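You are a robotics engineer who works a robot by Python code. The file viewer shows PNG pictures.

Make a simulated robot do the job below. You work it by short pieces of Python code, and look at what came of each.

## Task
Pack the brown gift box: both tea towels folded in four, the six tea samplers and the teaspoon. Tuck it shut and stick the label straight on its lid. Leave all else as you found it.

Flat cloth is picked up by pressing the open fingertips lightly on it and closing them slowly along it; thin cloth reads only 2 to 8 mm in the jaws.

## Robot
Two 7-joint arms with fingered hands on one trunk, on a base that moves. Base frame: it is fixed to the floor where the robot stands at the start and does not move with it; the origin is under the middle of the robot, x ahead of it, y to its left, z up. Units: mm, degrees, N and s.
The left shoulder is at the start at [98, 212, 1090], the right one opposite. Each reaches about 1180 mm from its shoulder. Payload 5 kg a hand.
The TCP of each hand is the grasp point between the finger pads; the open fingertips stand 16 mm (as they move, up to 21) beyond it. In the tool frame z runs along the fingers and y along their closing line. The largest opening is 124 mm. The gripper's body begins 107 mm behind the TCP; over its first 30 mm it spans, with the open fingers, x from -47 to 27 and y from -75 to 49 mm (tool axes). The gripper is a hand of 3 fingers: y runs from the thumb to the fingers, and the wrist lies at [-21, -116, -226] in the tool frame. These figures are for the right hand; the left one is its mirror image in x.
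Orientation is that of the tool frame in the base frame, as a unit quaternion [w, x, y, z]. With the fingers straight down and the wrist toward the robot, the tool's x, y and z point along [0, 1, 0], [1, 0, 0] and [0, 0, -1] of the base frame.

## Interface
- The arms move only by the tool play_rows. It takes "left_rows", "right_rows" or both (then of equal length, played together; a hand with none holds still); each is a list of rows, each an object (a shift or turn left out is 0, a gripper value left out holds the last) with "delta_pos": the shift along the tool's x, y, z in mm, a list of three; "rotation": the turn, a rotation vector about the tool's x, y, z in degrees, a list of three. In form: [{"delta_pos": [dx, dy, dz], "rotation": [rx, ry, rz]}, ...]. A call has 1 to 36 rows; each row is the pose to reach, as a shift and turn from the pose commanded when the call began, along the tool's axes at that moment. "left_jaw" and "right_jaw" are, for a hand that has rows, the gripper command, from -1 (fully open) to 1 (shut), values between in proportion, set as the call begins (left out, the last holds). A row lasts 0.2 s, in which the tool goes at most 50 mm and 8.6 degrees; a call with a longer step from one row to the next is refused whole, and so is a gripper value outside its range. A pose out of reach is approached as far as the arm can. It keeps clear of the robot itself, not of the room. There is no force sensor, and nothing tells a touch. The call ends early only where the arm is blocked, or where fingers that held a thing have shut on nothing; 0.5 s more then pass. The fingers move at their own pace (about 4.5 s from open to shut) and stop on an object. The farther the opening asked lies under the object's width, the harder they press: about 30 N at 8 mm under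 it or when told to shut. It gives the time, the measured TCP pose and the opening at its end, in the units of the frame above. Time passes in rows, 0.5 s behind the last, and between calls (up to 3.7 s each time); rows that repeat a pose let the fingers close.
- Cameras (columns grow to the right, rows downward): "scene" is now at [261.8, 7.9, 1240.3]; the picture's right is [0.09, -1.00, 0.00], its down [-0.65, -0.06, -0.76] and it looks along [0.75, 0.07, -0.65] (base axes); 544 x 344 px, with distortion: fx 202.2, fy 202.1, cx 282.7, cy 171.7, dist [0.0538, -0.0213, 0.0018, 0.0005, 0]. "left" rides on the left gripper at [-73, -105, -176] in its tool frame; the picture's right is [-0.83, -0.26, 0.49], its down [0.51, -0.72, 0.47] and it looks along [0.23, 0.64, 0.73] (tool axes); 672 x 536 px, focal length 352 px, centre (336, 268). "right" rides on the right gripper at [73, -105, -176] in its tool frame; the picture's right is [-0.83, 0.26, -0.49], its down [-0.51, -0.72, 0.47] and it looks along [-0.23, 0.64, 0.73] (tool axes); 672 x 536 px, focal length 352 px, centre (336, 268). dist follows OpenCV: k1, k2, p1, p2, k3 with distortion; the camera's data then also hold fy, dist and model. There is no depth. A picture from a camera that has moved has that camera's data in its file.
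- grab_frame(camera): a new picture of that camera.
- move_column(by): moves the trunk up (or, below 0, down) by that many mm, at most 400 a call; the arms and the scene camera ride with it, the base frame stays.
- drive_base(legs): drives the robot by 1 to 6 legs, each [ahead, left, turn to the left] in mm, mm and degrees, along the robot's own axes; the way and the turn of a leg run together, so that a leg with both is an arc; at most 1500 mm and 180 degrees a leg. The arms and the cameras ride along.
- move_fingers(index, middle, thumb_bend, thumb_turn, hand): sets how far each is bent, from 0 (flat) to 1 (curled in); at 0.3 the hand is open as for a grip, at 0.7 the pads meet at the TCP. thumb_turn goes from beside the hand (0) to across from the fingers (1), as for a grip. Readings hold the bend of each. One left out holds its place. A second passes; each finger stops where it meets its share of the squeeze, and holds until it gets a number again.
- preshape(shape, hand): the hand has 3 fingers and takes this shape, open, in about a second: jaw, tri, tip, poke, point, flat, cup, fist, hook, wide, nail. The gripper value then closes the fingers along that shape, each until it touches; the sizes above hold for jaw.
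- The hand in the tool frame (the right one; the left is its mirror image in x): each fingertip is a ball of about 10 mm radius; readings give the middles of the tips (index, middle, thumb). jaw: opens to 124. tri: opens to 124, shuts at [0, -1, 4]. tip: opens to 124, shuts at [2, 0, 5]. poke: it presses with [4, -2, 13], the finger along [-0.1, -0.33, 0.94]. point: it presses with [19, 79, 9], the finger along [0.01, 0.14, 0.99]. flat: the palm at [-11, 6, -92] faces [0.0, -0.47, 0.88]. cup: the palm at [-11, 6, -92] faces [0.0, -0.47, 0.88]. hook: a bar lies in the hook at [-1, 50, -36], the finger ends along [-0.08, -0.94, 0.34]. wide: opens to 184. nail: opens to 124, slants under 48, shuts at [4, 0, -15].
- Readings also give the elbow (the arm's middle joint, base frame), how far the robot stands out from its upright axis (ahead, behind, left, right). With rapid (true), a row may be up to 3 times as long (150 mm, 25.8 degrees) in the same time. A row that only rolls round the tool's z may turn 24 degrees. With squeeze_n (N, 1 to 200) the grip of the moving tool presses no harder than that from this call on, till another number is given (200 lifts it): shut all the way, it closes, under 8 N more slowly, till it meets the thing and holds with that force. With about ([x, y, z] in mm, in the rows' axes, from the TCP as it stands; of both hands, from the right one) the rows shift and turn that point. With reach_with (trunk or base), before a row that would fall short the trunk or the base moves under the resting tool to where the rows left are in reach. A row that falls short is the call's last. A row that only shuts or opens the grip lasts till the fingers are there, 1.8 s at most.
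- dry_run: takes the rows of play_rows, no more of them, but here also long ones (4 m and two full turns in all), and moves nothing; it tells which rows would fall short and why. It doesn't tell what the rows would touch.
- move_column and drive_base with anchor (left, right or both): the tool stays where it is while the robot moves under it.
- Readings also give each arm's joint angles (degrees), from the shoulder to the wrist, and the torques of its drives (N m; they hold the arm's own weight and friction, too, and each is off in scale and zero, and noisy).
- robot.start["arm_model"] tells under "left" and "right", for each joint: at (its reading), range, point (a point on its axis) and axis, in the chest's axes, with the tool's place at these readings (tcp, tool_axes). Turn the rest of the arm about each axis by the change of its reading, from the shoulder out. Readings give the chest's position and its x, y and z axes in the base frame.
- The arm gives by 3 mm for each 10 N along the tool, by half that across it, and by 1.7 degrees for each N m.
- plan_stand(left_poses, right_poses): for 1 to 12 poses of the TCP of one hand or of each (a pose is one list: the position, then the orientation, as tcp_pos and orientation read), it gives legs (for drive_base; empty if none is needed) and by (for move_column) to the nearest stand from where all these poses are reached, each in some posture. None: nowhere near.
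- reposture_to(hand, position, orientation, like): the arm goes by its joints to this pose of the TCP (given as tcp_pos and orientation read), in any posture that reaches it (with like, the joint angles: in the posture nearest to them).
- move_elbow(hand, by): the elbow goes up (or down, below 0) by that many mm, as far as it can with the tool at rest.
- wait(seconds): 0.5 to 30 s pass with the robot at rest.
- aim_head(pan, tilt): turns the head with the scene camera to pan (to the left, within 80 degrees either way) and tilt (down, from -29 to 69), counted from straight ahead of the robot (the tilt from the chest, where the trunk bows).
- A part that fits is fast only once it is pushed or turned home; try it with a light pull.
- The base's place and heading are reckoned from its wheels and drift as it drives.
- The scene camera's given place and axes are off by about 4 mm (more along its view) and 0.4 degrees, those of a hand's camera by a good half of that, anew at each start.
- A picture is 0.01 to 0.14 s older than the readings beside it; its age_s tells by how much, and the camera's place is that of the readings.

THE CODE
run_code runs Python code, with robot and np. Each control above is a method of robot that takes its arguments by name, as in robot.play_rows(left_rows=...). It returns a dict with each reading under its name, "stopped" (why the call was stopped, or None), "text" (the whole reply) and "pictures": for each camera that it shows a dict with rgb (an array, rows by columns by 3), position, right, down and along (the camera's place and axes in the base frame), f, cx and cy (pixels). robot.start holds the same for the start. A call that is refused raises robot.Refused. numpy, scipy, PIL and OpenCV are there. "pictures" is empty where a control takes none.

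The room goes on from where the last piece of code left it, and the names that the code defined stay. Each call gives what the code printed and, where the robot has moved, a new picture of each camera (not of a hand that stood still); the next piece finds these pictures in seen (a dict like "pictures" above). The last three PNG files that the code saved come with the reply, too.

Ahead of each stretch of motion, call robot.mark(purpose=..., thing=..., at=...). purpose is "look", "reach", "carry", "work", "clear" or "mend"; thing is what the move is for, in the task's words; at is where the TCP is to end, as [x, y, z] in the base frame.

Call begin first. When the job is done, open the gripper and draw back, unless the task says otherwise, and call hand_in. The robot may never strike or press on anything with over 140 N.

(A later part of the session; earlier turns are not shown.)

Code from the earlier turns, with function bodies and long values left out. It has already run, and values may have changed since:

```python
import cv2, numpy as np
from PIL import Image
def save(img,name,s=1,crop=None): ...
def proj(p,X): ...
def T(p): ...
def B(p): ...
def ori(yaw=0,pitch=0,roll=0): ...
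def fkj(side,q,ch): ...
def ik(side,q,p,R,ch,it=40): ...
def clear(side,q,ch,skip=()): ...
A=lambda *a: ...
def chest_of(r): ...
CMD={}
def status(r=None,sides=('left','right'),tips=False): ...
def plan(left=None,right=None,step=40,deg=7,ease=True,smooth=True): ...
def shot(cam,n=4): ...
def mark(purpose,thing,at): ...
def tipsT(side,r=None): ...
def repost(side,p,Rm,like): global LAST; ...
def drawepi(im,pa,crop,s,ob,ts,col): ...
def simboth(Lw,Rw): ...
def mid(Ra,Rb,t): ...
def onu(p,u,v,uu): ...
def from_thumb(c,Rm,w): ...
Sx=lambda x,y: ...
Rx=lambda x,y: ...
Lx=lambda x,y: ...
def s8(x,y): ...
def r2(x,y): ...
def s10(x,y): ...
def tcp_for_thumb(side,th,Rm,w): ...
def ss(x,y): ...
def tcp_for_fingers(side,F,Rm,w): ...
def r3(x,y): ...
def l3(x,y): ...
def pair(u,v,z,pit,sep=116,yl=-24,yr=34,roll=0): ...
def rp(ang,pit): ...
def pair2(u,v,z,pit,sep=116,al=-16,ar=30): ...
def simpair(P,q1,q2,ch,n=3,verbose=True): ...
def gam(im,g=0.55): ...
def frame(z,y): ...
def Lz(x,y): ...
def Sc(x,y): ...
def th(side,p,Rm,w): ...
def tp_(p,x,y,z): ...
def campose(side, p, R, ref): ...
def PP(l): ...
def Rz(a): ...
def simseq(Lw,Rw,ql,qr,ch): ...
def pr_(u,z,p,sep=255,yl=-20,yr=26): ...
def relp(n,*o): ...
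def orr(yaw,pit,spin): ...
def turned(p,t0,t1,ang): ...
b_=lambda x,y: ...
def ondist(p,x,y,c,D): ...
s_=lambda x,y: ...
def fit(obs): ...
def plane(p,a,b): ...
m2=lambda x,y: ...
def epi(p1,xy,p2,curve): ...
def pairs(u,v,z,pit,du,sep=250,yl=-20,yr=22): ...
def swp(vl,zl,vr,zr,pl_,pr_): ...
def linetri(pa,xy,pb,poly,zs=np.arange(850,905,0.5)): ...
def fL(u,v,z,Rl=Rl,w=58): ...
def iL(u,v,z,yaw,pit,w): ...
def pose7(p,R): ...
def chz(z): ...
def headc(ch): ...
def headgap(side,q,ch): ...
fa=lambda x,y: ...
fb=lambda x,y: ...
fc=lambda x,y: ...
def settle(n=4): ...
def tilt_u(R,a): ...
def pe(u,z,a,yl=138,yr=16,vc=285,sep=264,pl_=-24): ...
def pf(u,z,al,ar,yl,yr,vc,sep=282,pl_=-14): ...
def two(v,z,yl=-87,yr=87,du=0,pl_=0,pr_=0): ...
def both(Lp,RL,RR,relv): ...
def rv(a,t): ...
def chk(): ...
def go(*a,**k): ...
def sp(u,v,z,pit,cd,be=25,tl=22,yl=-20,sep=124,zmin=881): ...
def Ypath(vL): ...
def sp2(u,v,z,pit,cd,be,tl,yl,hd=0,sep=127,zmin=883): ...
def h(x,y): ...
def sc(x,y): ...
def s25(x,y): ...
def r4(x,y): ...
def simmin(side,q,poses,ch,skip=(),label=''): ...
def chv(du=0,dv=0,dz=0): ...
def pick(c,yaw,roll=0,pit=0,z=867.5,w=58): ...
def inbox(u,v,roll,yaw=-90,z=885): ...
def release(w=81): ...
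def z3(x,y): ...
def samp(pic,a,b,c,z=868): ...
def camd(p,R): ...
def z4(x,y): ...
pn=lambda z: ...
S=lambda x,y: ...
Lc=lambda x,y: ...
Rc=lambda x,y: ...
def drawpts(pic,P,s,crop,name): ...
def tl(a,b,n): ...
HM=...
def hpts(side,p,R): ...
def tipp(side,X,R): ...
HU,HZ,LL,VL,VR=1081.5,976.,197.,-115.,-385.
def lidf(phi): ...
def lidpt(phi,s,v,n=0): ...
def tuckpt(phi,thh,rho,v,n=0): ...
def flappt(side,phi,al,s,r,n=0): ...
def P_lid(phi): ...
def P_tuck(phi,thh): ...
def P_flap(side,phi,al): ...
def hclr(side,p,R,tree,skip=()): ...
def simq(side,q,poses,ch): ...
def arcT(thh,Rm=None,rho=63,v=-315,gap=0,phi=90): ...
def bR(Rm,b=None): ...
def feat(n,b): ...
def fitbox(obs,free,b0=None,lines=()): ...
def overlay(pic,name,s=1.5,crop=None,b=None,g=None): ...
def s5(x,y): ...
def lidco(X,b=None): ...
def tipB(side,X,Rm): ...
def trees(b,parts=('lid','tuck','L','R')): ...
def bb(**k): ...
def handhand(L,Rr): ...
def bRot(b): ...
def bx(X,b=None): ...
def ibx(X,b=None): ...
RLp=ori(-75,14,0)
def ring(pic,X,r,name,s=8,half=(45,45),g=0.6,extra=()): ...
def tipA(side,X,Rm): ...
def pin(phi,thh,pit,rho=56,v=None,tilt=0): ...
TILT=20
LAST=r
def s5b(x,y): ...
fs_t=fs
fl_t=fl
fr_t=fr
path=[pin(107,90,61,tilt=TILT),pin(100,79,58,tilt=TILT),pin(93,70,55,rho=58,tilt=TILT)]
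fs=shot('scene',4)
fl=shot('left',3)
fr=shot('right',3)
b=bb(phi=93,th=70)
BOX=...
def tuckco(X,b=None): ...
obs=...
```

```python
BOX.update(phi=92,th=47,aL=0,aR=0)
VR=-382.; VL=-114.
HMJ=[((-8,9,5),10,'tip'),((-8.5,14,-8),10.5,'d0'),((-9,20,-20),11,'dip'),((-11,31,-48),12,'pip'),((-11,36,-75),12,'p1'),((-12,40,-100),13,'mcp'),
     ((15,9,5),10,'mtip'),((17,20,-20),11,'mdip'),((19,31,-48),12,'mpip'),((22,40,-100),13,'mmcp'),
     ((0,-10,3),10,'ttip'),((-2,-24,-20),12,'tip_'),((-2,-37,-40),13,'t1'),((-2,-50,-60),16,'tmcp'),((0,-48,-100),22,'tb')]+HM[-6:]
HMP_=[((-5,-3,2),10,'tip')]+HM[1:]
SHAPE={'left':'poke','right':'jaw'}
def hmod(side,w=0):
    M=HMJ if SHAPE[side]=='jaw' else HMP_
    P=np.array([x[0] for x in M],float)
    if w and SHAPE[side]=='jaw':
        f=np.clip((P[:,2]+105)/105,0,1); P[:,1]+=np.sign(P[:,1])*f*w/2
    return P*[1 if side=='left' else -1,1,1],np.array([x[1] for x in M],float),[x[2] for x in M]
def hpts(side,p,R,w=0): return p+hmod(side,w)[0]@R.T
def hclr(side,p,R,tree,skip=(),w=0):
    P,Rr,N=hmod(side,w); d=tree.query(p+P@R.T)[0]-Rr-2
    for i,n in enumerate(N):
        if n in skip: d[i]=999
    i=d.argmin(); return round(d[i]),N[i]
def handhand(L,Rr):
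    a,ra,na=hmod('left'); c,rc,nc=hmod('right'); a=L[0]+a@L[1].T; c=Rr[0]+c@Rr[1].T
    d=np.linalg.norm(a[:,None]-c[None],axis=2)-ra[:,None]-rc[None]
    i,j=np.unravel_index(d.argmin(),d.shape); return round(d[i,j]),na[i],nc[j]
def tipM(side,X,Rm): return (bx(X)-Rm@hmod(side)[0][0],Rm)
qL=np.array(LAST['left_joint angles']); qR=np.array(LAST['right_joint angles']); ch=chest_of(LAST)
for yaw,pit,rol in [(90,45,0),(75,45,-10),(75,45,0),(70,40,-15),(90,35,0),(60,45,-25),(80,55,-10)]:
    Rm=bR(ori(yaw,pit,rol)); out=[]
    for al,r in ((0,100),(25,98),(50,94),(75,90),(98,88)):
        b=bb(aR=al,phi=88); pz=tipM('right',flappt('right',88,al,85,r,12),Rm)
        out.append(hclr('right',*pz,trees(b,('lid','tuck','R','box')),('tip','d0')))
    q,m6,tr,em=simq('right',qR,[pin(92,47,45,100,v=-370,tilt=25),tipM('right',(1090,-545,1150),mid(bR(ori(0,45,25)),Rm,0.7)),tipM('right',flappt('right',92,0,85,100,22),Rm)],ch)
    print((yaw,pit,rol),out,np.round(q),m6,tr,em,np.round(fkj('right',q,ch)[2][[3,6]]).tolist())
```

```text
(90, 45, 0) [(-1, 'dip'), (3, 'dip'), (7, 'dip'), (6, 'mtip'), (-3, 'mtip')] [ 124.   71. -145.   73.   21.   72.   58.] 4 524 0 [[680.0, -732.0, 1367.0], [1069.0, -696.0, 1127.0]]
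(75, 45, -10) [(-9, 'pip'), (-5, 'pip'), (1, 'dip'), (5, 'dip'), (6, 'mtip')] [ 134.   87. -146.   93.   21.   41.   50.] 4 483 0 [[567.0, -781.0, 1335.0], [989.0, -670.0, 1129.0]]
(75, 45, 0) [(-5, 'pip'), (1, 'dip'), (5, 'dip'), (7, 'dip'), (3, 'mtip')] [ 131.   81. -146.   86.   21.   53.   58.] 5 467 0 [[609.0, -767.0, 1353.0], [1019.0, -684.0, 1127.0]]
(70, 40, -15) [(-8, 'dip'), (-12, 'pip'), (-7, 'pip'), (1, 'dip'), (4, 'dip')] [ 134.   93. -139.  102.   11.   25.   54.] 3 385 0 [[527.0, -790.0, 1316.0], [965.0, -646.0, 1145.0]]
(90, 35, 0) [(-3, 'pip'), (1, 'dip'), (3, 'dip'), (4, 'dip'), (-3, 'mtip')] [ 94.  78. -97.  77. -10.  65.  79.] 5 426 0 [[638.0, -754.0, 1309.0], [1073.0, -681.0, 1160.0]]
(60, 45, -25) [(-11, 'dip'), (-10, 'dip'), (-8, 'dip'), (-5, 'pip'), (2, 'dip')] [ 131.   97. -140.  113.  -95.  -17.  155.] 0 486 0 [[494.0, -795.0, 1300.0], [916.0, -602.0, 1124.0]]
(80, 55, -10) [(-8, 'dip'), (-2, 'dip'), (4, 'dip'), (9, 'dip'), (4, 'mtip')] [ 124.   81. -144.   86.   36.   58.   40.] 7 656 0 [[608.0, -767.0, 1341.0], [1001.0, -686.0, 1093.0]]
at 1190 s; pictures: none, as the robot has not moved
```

```python
RRf=bR(ori(84,43,4))
pA=pin(92,47,46,82,v=-425,tilt=26)
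qA,m6,tr,em=simq('right',qR,[pA],ch); print(np.round(qA),np.round(pA[0]),clear('right',qA,ch,('lid','flaps')))
tAll=trees(BOX,('lid','tuck','L','R','box'))
for X in [(1085,-560,1095),(1095,-545,1085),(1100,-535,1075)]:
    pB=tipM('right',X,RRf)
    qB,e=ik('right',A(112,76,-115,82,-2,60,70),*pB,ch,200); print(X,np.round(qB),e,np.round(fkj('right',qB,ch)[2][[3,6]]).tolist())
    o=[]
    for t in np.linspace(0,1,11):
        q=qA+(qB-qA)*t; tcp,Rt,_,_=fkj('right',q,ch); o.append((np.round(ibx(tcp)).astype(int).tolist(),hclr('right',tcp,Rt,tAll,w=26)[0],list(clear('right',q,ch,('lid','flaps','bright')).items())[0][1][0]))
    print(o)
```

```text
[ 123.  100. -115.  139.   -6.  -42.  108.] [1025. -424. 1231.] {'sign': (116, 'fore'), 'bright': (251, 'thumb'), 'bfront': (255, 'thumb')}
(1085, -560, 1095) [ 110.   84. -117.   75.    2.   73.   74.] 0.004789299019509885 [[595.0, -772.0, 1330.0], [1024.0, -764.0, 1167.0]]
[([1030, -425, 1231], 32, 116), ([1055, -422, 1206], 26, 112), ([1076, -423, 1182], 17, 122), ([1091, -429, 1160], -2, 118), ([1102, -439, 1140], -8, 119), ([1109, -452, 1124], -9, 131), ([1112, -470, 1110], -6, 152), ([1112, -491, 1100], 9, 179), ([1108, -514, 1094], 8, 185), ([1101, -541, 1091], 16, 195), ([1092, -570, 1092], 44, 209)]
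(1095, -545, 1085) [ 109.   82. -117.   74.    4.   72.   73.] 0.48991530352917 [[611.0, -766.0, 1329.0], [1036.0, -752.0, 1157.0]]
[([1030, -425, 1231], 32, 116), ([1056, -421, 1204], 25, 112), ([1077, -422, 1179], 15, 121), ([1093, -426, 1155], -3, 117), ([1104, -435, 1134], -6, 118), ([1112, -447, 1117], -11, 130), ([1116, -463, 1102], -6, 150), ([1117, -482, 1092], 12, 172), ([1114, -504, 1085], 13, 176), ([1109, -529, 1082], 12, 184), ([1102, -555, 1082], 30, 196)]
(1100, -535, 1075) [ 108.   80. -117.   73.    5.   71.   71.] 0.27272107851668453 [[621.0, -762.0, 1327.0], [1044.0, -743.0, 1147.0]]
[([1030, -425, 1231], 32, 116), ([1056, -421, 1203], 24, 111), ([1077, -421, 1176], 14, 120), ([1093, -425, 1151], -4, 116), ([1105, -432, 1129], -6, 116), ([1113, -444, 1110], -11, 128), ([1118, -459, 1095], -4, 148), ([1119, -476, 1083], 9, 167), ([1118, -497, 1076], 14, 171), ([1114, -520, 1072], 13, 178), ([1107, -545, 1072], 22, 188)]
at 1190 s; pictures: none, as the robot has not moved
```

```python
pA=pin(92,47,46,86,v=-440,tilt=28)
qA,m6,tr,em=simq('right',qR,[pA],ch); print(np.round(qA),np.round(pA[0]))
for X in [(1095,-530,1170),(1090,-540,1190),(1085,-560,1160)]:
    pB=tipM('right',X,RRf)
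    qB,e=ik('right',A(120,88,-112,82,0,55,72),*pB,ch,200); print(X,np.round(qB),e,np.round(fkj('right',qB,ch)[2][[3,6]]).tolist())
    o=[]
    for t in np.linspace(0,1,11):
        q=qA+(qB-qA)*t; tcp,Rt,_,_=fkj('right',q,ch); o.append((np.round(ibx(tcp)).astype(int).tolist(),hclr('right',tcp,Rt,tAll,w=26)[0]))
    print(o)
    simmin('right',qB,[tipM('right',(1112,-505,1100),RRf)]+[tipM('right',flappt('right',90,al,85,r,12),RRf) for al,r in ((0,100),(50,94),(98,88))],ch,('lid','flaps'))
```

```text
[ 122.  103. -114.  138.   -6.  -37.  108.] [1019. -438. 1234.]
(1095, -530, 1170) [ 118.   84. -115.   78.   -3.   70.   84.] 0.09839986787945132 [[591.0, -774.0, 1341.0], [1040.0, -737.0, 1242.0]]
[([1028, -440, 1234], 45), ([1051, -435, 1220], 41), ([1070, -433, 1208], 37), ([1086, -435, 1196], 20), ([1098, -441, 1186], 10), ([1106, -450, 1177], 9), ([1111, -462, 1171], 13), ([1113, -477, 1166], 15), ([1112, -495, 1164], 19), ([1108, -517, 1164], 33), ([1102, -540, 1167], 48)]
 [1091 -533 1097] err 0 q [ 111   79 -117   75    4   68   74] elb [ 632 -758 1334] {}
 [1078 -506 1058] err 0 q [ 108   79 -118   78    7   65   70] elb [ 632 -757 1327] {}
 [1011 -459 1058] err 0 q [ 110   87 -119   94    3   56   70] elb [ 573 -779 1326] {}
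 [1003 -385 1058] err 0 q [ 109   85 -119  102    5   46   69] elb [ 587 -775 1327] {}
(1090, -540, 1190) [ 119.   86. -114.   79.   -4.   71.   86.] 0.04897170334658073 [[581.0, -777.0, 1341.0], [1033.0, -746.0, 1262.0]]
[([1028, -440, 1234], 45), ([1051, -435, 1224], 43), ([1070, -434, 1214], 42), ([1086, -437, 1205], 28), ([1097, -443, 1197], 21), ([1105, -453, 1191], 21), ([1110, -466, 1186], 25), ([1111, -482, 1183], 29), ([1109, -502, 1183], 35), ([1104, -525, 1184], 49), ([1097, -550, 1187], 69)]
 [1091 -533 1097] err 0 q [ 111   79 -117   75    4   68   74] elb [ 632 -758 1334] {}
 [1078 -506 1058] err 0 q [ 108   79 -118   78    7   65   70] elb [ 632 -757 1327] {}
 [1011 -459 1058] err 0 q [ 110   87 -118   94    3   56   70] elb [ 573 -779 1326] {}
 [1003 -385 1058] err 0 q [ 109   85 -118  102    5   46   69] elb [ 587 -775 1327] {}
(1085, -560, 1160) [ 117.   86. -115.   77.   -3.   73.   83.] 0.30708905133858927 [[577.0, -778.0, 1337.0], [1023.0, -764.0, 1232.0]]
[([1028, -440, 1234], 45), ([1051, -437, 1219], 42), ([1071, -438, 1205], 36), ([1086, -442, 1192], 19), ([1097, -450, 1181], 9), ([1104, -462, 1171], 8), ([1108, -478, 1163], 9), ([1109, -496, 1158], 13), ([1106, -518, 1155], 29), ([1100, -543, 1155], 38), ([1092, -571, 1157], 59)]
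 [1091 -533 1097] err 0 q [ 111   79 -118   75    5   68   74] elb [ 632 -757 1335] {}
 [1078 -506 1058] err 0 q [ 108   79 -119   78    7   65   70] elb [ 633 -757 1328] {}
 [1011 -459 1058] err 0 q [ 110   87 -119   94    3   56   70] elb [ 573 -779 1326] {}
 [1003 -385 1058] err 0 q [ 110   85 -119  102    5   46   69] elb [ 587 -775 1327] {}
at 1190 s; pictures: none, as the robot has not moved
```

```python
Rp=[pin(92,47,52,66,v=-300,tilt=21),pin(92,47,48,80,v=-385,tilt=25),pA]
Lp=[tipA('left',(897,-102,996),RLp),tipA('left',(930,-100,998),RLp),tipA('left',(952,-101,994),RLp)]
mark('reach','right side flap of the lid',tipM('right',flappt('right',92,0,85,100,20),RRf)[0])
go(left=Lp,right=Rp,wr=30,step=35)
qA=np.array(LAST['right_joint angles']); ch=chest_of(LAST)
pB=tipM('right',(1090,-540,1205),RRf)
qB,e=ik('right',A(118,87,-113,80,-4,68,86),*pB,ch,200)
o=[]
for t in np.linspace(0,1,11):
    q=qA+(qB-qA)*t; tcp,Rt,_,_=fkj('right',q,ch); o.append(hclr('right',tcp,Rt,tAll,w=30)[0])
print(np.round(qB),o)
if min(o)>=18: repost('right',*pB,qB)
fs=shot('scene',4); fl=shot('left',3); fr=shot('right',3)
status(LAST,tips=True)
overlay(fs,'s.png',5,(290,70,544,270),g=0.7); overlay(fl,'l.png',g=0.7); overlay(fr,'r.png',g=0.7)
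```

```text
t 1191.7 stopped None base [381.7, -41.8, 21.1] chest [ 382.3 -114.1 1344. ]
left tcp [1031.1  -96.8  996.9] err [0.  0.4 0.6] [-0.  -0.   0.1] w 0.0 elb [ 715.3  401.6 1210.1] q [ 87.  35. -83.  98. 100. -42. -34.] {'flaps': (6, 'knuckle'), 'lid': (8, 'knuckle'), 'bleft': (79, 'knuckle')}
right tcp [1019.8 -438.2 1233.9] err [0.5 0.1 0.2] [-0.2 -0.2  0.1] w 30.1 elb [ 444.7 -798.7 1304.1] q [ 122.  103. -113.  138.   -6.  -36.  108.] {'lid': (107, 'knuckle'), 'sign': (119, 'fore'), 'flaps': (134, 'knuckle')}
[ 120.   86. -112.   79.   -6.   71.   89.] [46, 45, 45, 34, 28, 29, 34, 39, 46, 59, 80]
t 1195.2 stopped None base [381.6, -41.8, 21.1] chest [ 382.3 -114.2 1344. ]
right tcp [1061.9 -561.7 1202.1] err [ 0.3  0.1 -0. ] [ 0.1 -0.1  0.1] w 30.2 elb [ 579.7 -777.  1342. ] q [ 122.   86. -114.   79.   -5.   71.   88.] {'flaps': (122, 'knuckle'), 'lid': (185, 'knuckle'), 'wall': (198, 'knuckle')}
t 1195.2 stopped None base [381.6, -41.8, 21.1] chest [ 382.3 -114.2 1344. ]
left tcp [1030.9  -96.9  996.4] err [-0.2  0.3  0.1] [-0.  -0.1  0.1] w 0.0 elb [ 714.3  401.7 1210. ] q [ 87.  35. -83.  98. 100. -42. -34.] {'flaps': (6, 'knuckle'), 'lid': (8, 'knuckle'), 'bleft': (79, 'knuckle')}
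   tips [[-3.7, 1.4, 4.2], [13.7, -3.9, -56.3], [-8.5, -4.7, -50.3]] bend [0.71, 0.93, 1.0, 1.0] tau [37.06, 1.81, 18.32, 3.88, 0.39, 0.77, 0.06]
right tcp [1061.9 -561.7 1202.1] err [ 0.3  0.1 -0. ] [ 0.1 -0.1  0.1] w 30.2 elb [ 579.7 -777.  1342. ] q [ 122.   86. -114.   79.   -5.   71.   88.] {'flaps': (122, 'knuckle'), 'lid': (185, 'knuckle'), 'wall': (198, 'knuckle')}
   tips [[7.0, 24.0, 6.0], [-14.8, 25.6, 5.8], [-0.5, -25.5, 3.2]] bend [0.6, 0.6, 0.6, 1.0] tau [19.4, -10.01, 18.81, -1.88, 2.0, -0.53, 0.14]
at 1195 s; pictures: scene, right, left, s.png, l.png, r.png
```

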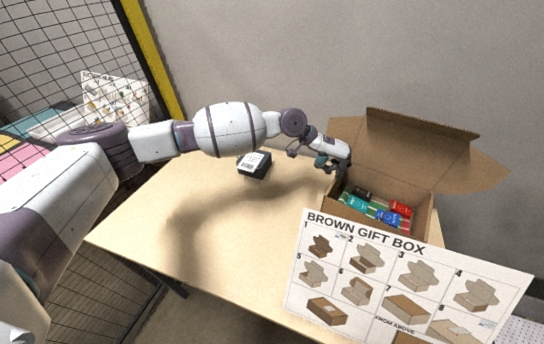

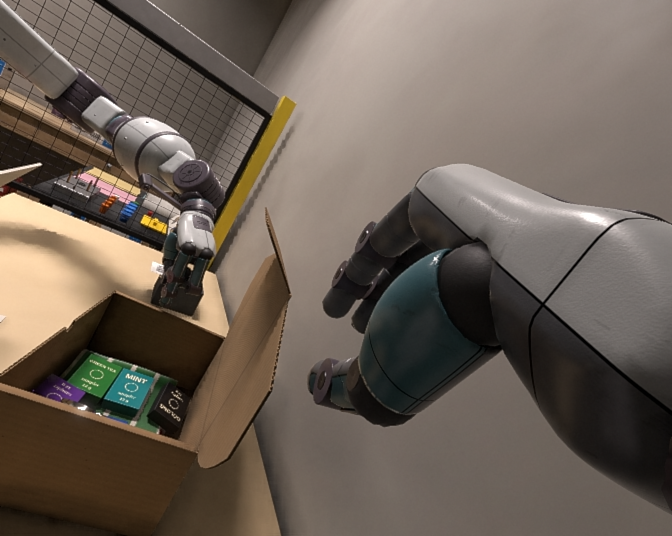

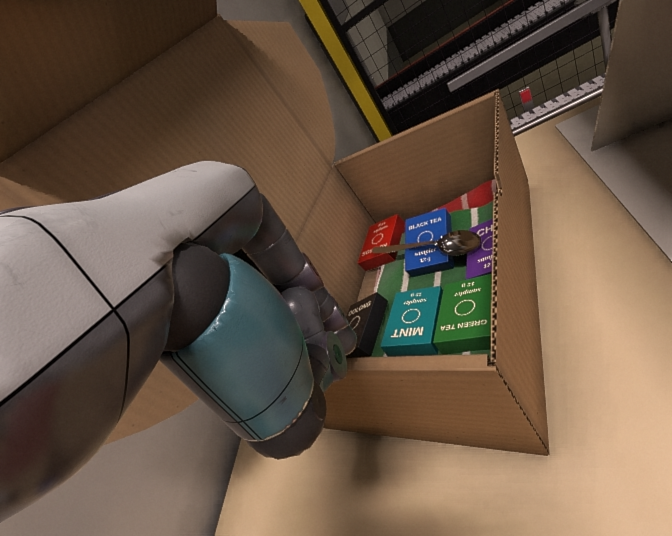

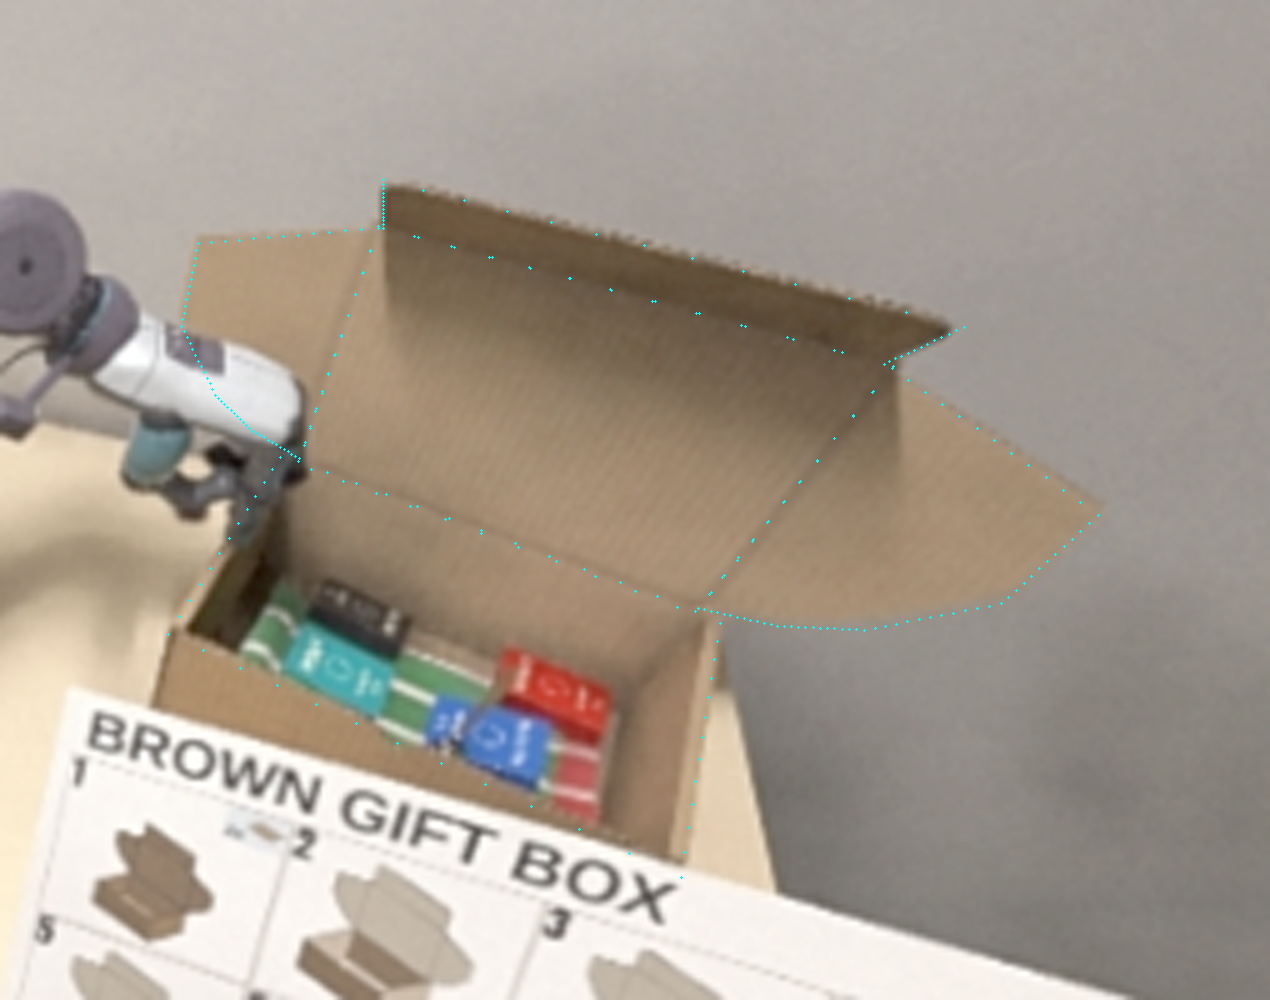

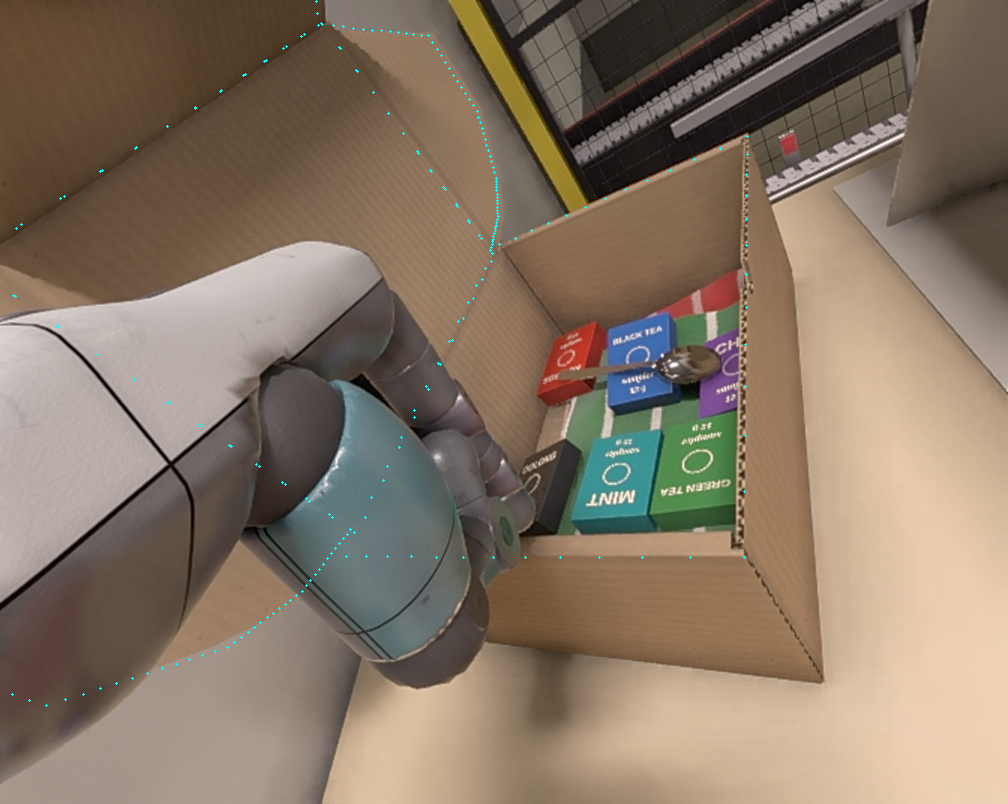

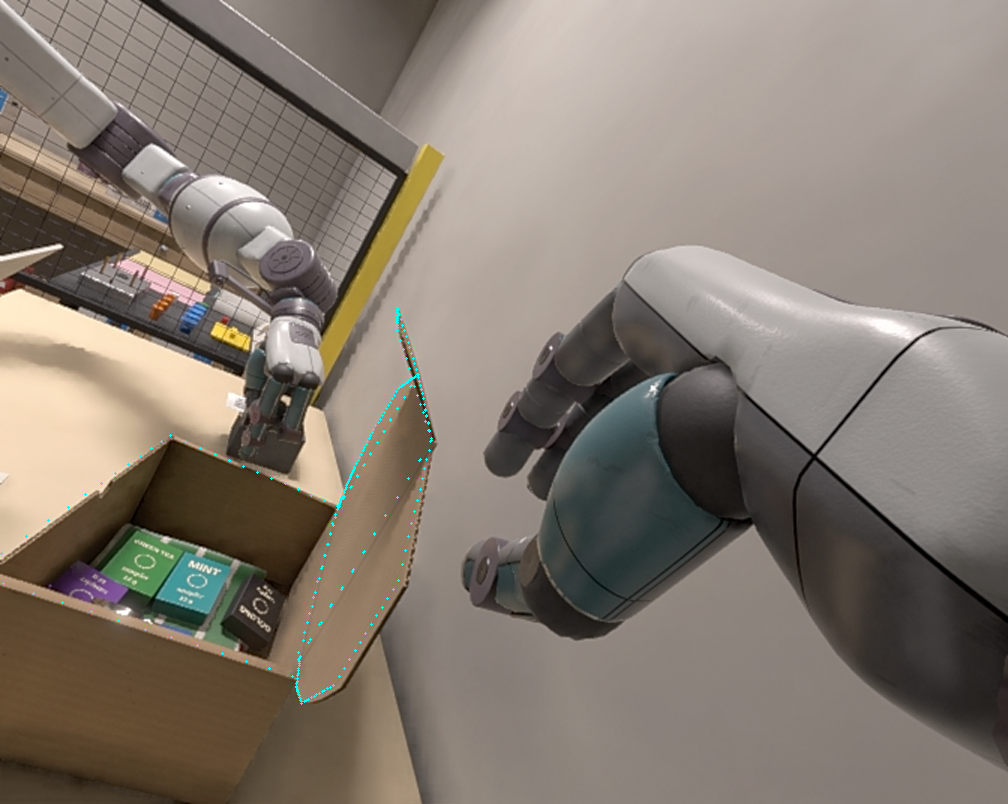

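```python
def boxview(pic,z,name,s=3.0,g=0.7,b=None):
    us=np.arange(1100,855,-1/s); vs=np.arange(-80,-417,-1/s); U,V=np.meshgrid(us,vs,indexing='ij')
    X=bx(np.stack([U.ravel(),V.ravel(),np.full(U.size,z)],1),b)
    Rb=np.array([B(A(1,0,0)),B(A(0,1,0)),B(A(0,0,1))])
    q=proj(pic,X@Rb).reshape(U.shape+(2,)).astype(np.float32)
    im=cv2.remap((255*(pic['rgb']/255.)**g).astype(np.uint8),q[...,0],q[...,1],cv2.INTER_CUBIC)
    P=lambda u,v:(int((-80-v)*s),int((1100-u)*s))
    cv2.rectangle(im,P(1079.5,-109),P(878.5,-386),(255,255,0),1)
    for u in range(900,1100,50): cv2.putText(im,str(u),P(u,-80),0,0.45,(0,255,255),1)
    for v in range(-100,-417,-50): cv2.putText(im,str(v),P(860,v),0,0.45,(0,255,255),1); cv2.line(im,P(860,v),P(866,v),(0,255,255),1)
    Image.fromarray(im).save(name); return im
print(B(A(0,0,0)))
boxview(fl,885,'l.png'); boxview(fs,885,'s.png');
```

```text
[0. 0. 0.]
at 1195 s; pictures: l.png, s.png
```

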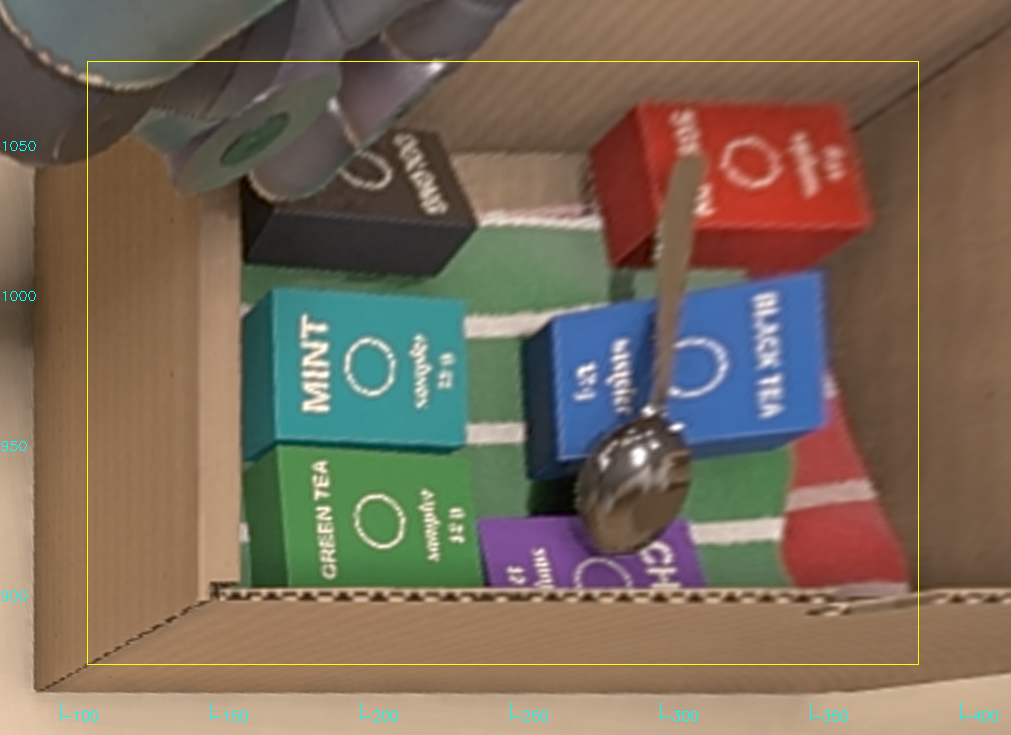

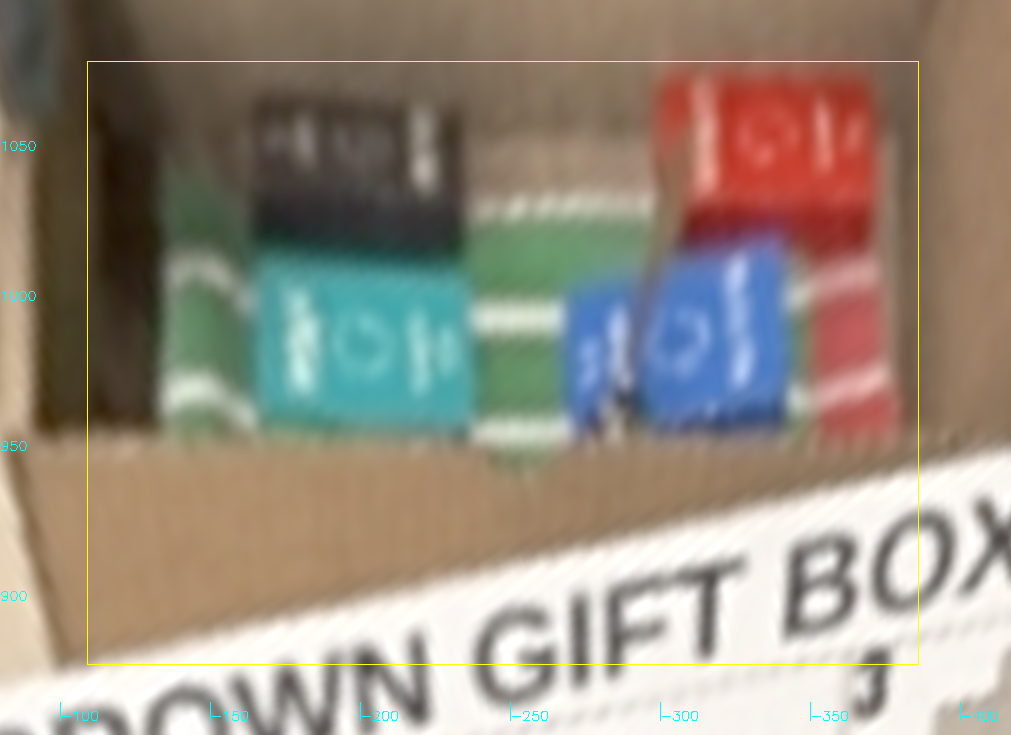

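```python
RLp=ori(-80,22,0)
Lp=[tipA('left',(952,-104,992),mid(CMD['left'][1],RLp,0.6)),tipA('left',(952,-106,985),RLp),tipA('left',(952,-106.5,977),RLp)]
Rp=[tipM('right',(1108,-522,1140),RRf),tipM('right',(1118,-500,1082),RRf),tipM('right',flappt('right',92,0,84,102,20),RRf)]
out,N=plan(Lp,Rp,30,7,True,True); print([hclr('right',p,R.as_matrix(),tAll,w=20)[0] for p,R in zip(*out['right'])])
go(left=Lp,right=Rp,wr=0,step=26)
fs=shot('scene',4); fl=shot('left',3); fr=shot('right',3)
status(LAST,tips=True); print(ibx(tipsT('left')[0]))
overlay(fs,'s.png',5,(290,70,544,270),g=0.7); overlay(fl,'l.png',g=0.7); overlay(fr,'r.png',g=0.7)
```

```text
[69, 45, 25, 19, 21, 14, 4]
t 1197.2 stopped None base [381.6, -41.8, 21.1] chest [ 381.  -114.1 1344.4]
left tcp [1026.   -92.8  984. ] err [0.1 0.1 3.6] [-0.2 -0.1  0.1] w 0.0 elb [ 692.6  404.9 1167. ] q [ 80.  36. -77.  95. 111. -43. -52.] {'flaps': (13, 'palm'), 'lid': (21, 'knuckle'), 'bleft': (65, 'knuckle')}
right tcp [1088.3 -510.5 1056.4] err [-0.3  0.2  0. ] [ 0.1 -0.  -0. ] w 0.0 elb [ 640.7 -753.  1322. ] q [ 105.   78. -115.   76.    7.   66.   70.] {'flaps': (22, 'knuckle'), 'lid': (132, 'knuckle'), 'wall': (172, 'knuckle')}
t 1197.2 stopped None base [381.6, -41.8, 21.1] chest [ 381.  -114.1 1344.4]
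left tcp [1026.   -92.8  984. ] err [0.1 0.1 3.6] [-0.2 -0.1  0.1] w 0.0 elb [ 692.6  404.9 1167. ] q [ 80.  36. -77.  95. 111. -43. -52.] {'flaps': (13, 'palm'), 'lid': (21, 'knuckle'), 'bleft': (65, 'knuckle')}
   tips [[-5.0, 0.8, 2.9], [13.7, -3.9, -56.3], [-8.5, -4.7, -50.3]] bend [0.71, 0.93, 1.0, 1.0] tau [32.8, 3.23, 13.8, 4.14, -0.11, -0.25, -0.09]
right tcp [1088.3 -510.5 1056.4] err [-0.3  0.2  0. ] [ 0.1 -0.  -0. ] w 0.0 elb [ 640.7 -753.  1322. ] q [ 105.   78. -115.   76.    7.   66.   70.] {'flaps': (22, 'knuckle'), 'lid': (132, 'knuckle'), 'wall': (172, 'knuckle')}
   tips [[9.3, 5.7, 4.8], [-15.3, 2.6, 4.1], [0.3, -7.8, 3.3]] bend [0.71, 0.71, 0.7, 1.0] tau [23.09, 0.46, 16.18, -2.27, 1.66, 0.27, 0.22]
[ 950.5 -106.   981.6]
at 1197 s; pictures: scene, right, left, s.png, l.png, r.png
```

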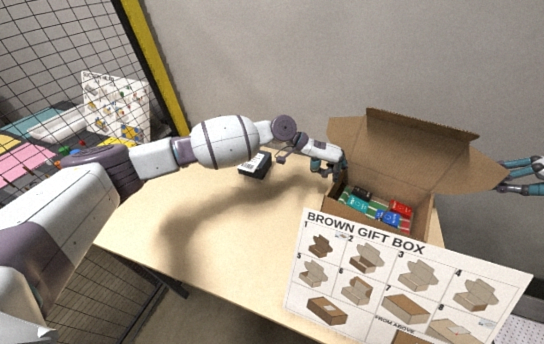

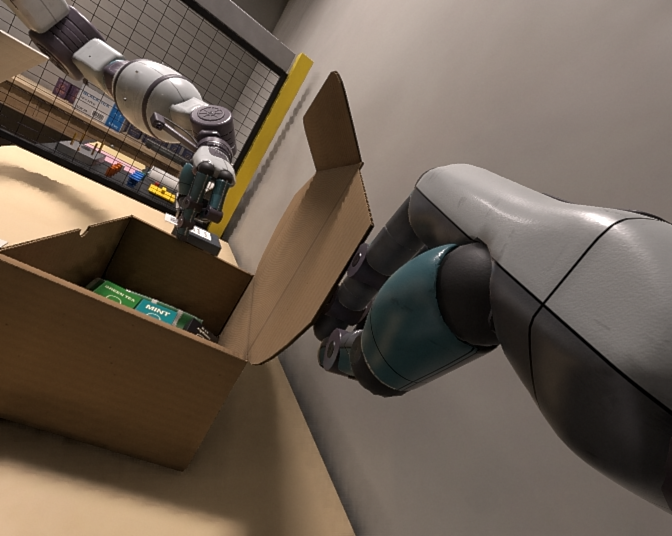

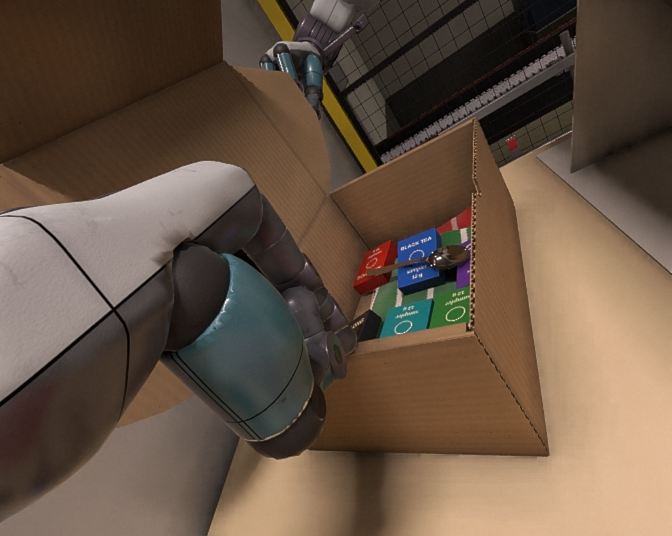

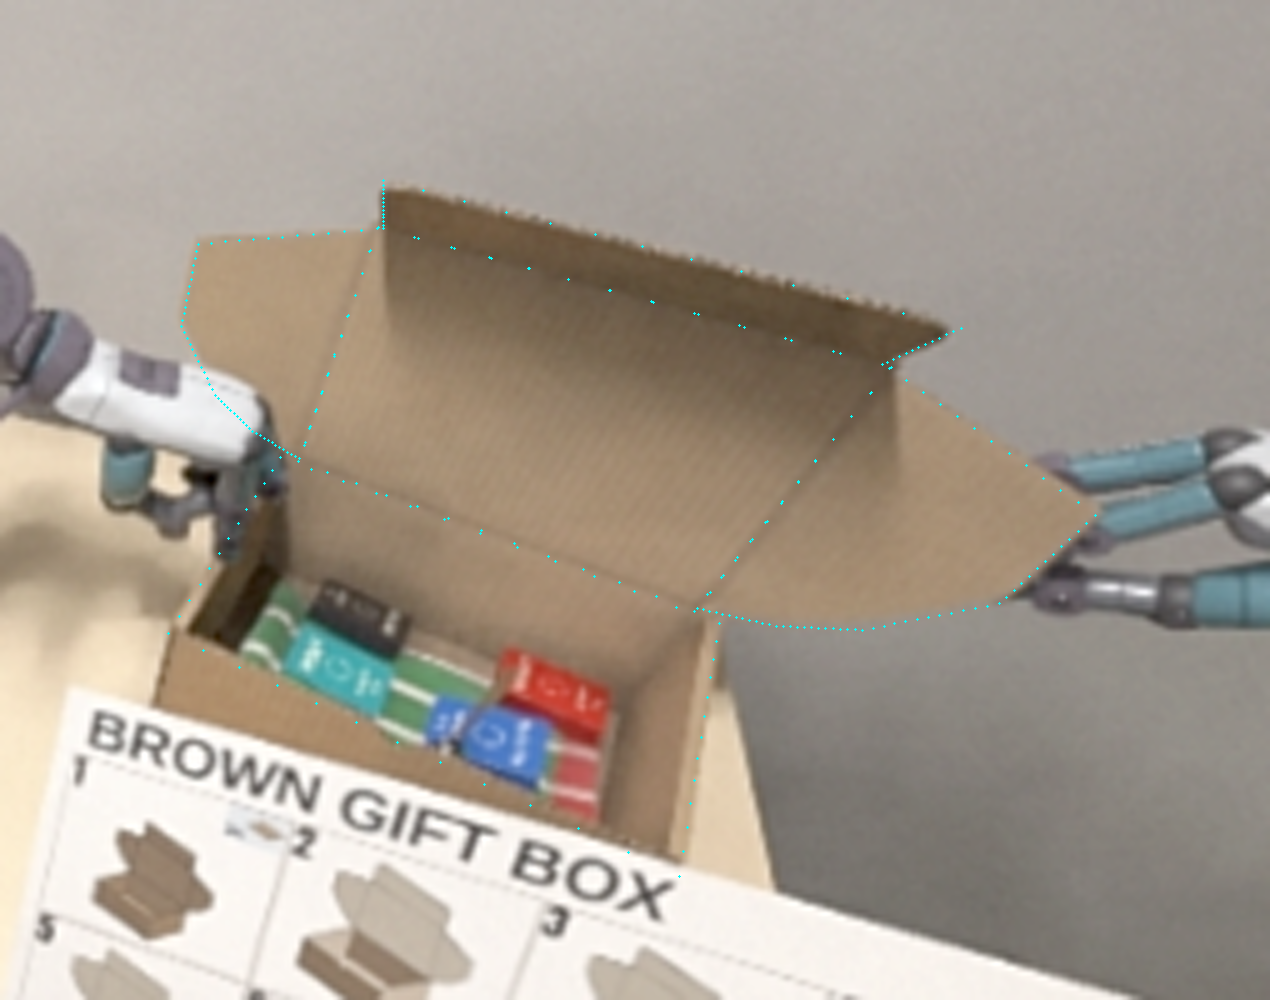

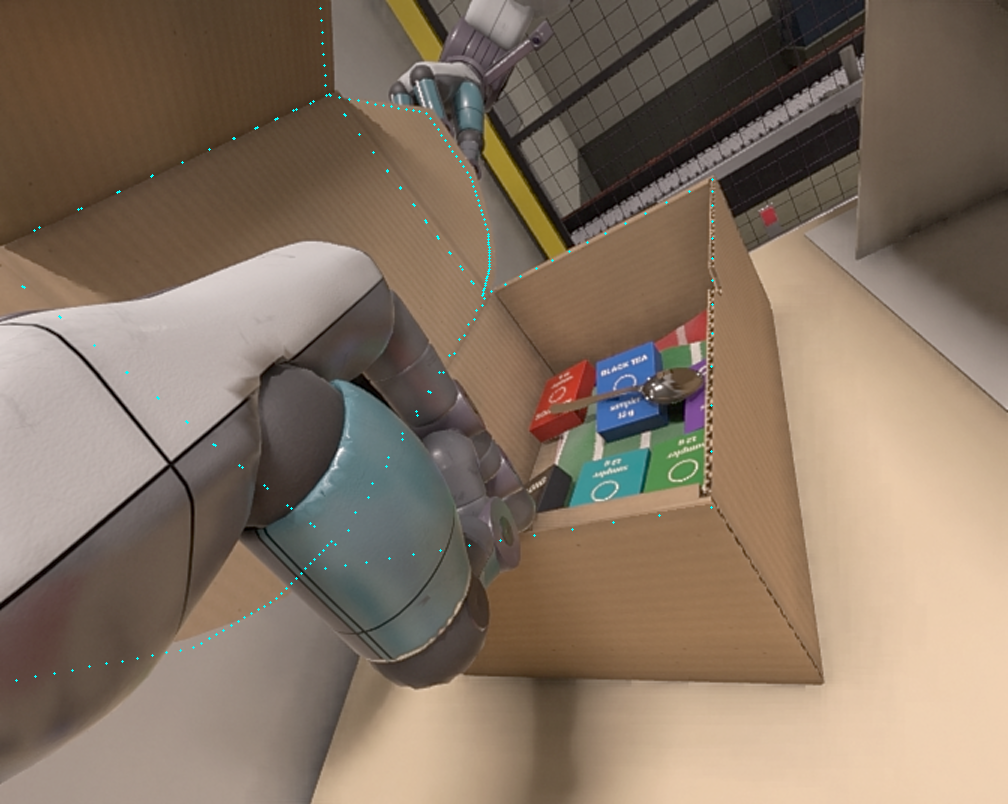

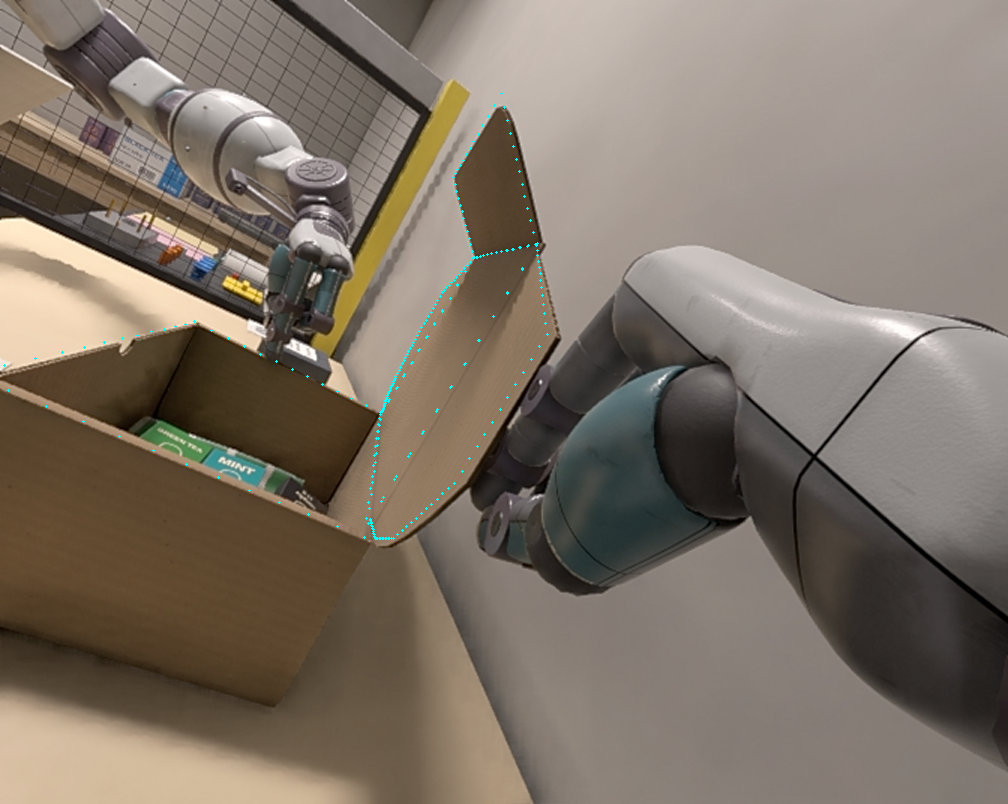

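```python
Lp=[tipA('left',(952,-106.5,974),RLp)]*5
Rp=[tipA('right',flappt('right',ph,al,82,r,12),RRf) for ph,al,r in ((92,0,101),(91,13,99),(90,26,96),(90,39,93),(90,52,90))]
mark('work','right side flap of the lid',Rp[-1][0])
go(left=Lp,right=Rp,step=13)
fs=shot('scene',4); fl=shot('left',3); fr=shot('right',3)
status(LAST,tips=True)
b=bb(phi=90,aR=52)
overlay(fs,'s.png',5,(290,70,544,270),b,g=0.7); overlay(fl,'l.png',b=b,g=0.7); overlay(fr,'r.png',b=b,g=0.7)
```

```text
t 1199.5 stopped None base [381.6, -41.9, 21.0] chest [ 380.6 -114.5 1344.2]
left tcp [1027.1  -94.   983.4] err [-0.3 -0.3  7. ] [-0.4 -0.1  0.1] w 0.0 elb [ 692.2  403.  1164.8] q [ 80.  35. -77.  95. 111. -43. -52.] {'flaps': (11, 'palm'), 'lid': (19, 'knuckle'), 'bleft': (66, 'knuckle')}
right tcp [1014.1 -452.8 1057.7] err [-1.  -0.2  0.6] [ 0.1 -0.  -0. ] w 0.0 elb [ 577.5 -777.8 1323. ] q [ 104.   86. -113.   94.    3.   55.   70.] {'flaps': (31, 'knuckle'), 'lid': (92, 'knuckle'), 'sign': (154, 'cam')}
t 1199.5 stopped None base [381.6, -41.9, 21.0] chest [ 380.6 -114.5 1344.2]
left tcp [1027.1  -94.   983.4] err [-0.3 -0.3  7. ] [-0.4 -0.1  0.1] w 0.0 elb [ 692.2  403.  1164.8] q [ 80.  35. -77.  95. 111. -43. -52.] {'flaps': (11, 'palm'), 'lid': (19, 'knuckle'), 'bleft': (66, 'knuckle')}
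   tips [[-4.4, 2.0, 3.2], [13.7, -3.9, -56.3], [-8.0, -4.2, -50.0]] bend [0.71, 0.93, 1.0, 1.0] tau [29.86, 4.42, 10.76, 2.64, -0.93, -0.56, -0.29]
right tcp [1014.1 -452.8 1057.7] err [-1.  -0.2  0.6] [ 0.1 -0.  -0. ] w 0.0 elb [ 577.5 -777.8 1323. ] q [ 104.   86. -113.   94.    3.   55.   70.] {'flaps': (31, 'knuckle'), 'lid': (92, 'knuckle'), 'sign': (154, 'cam')}
   tips [[8.8, 4.7, 3.9], [-14.6, 5.0, 4.9], [-0.5, -9.9, 1.7]] bend [0.71, 0.71, 0.68, 1.0] tau [19.04, 0.23, 17.2, 0.36, 1.7, 0.61, 0.38]
at 1199 s; pictures: scene, right, s.png, l.png, r.png
```

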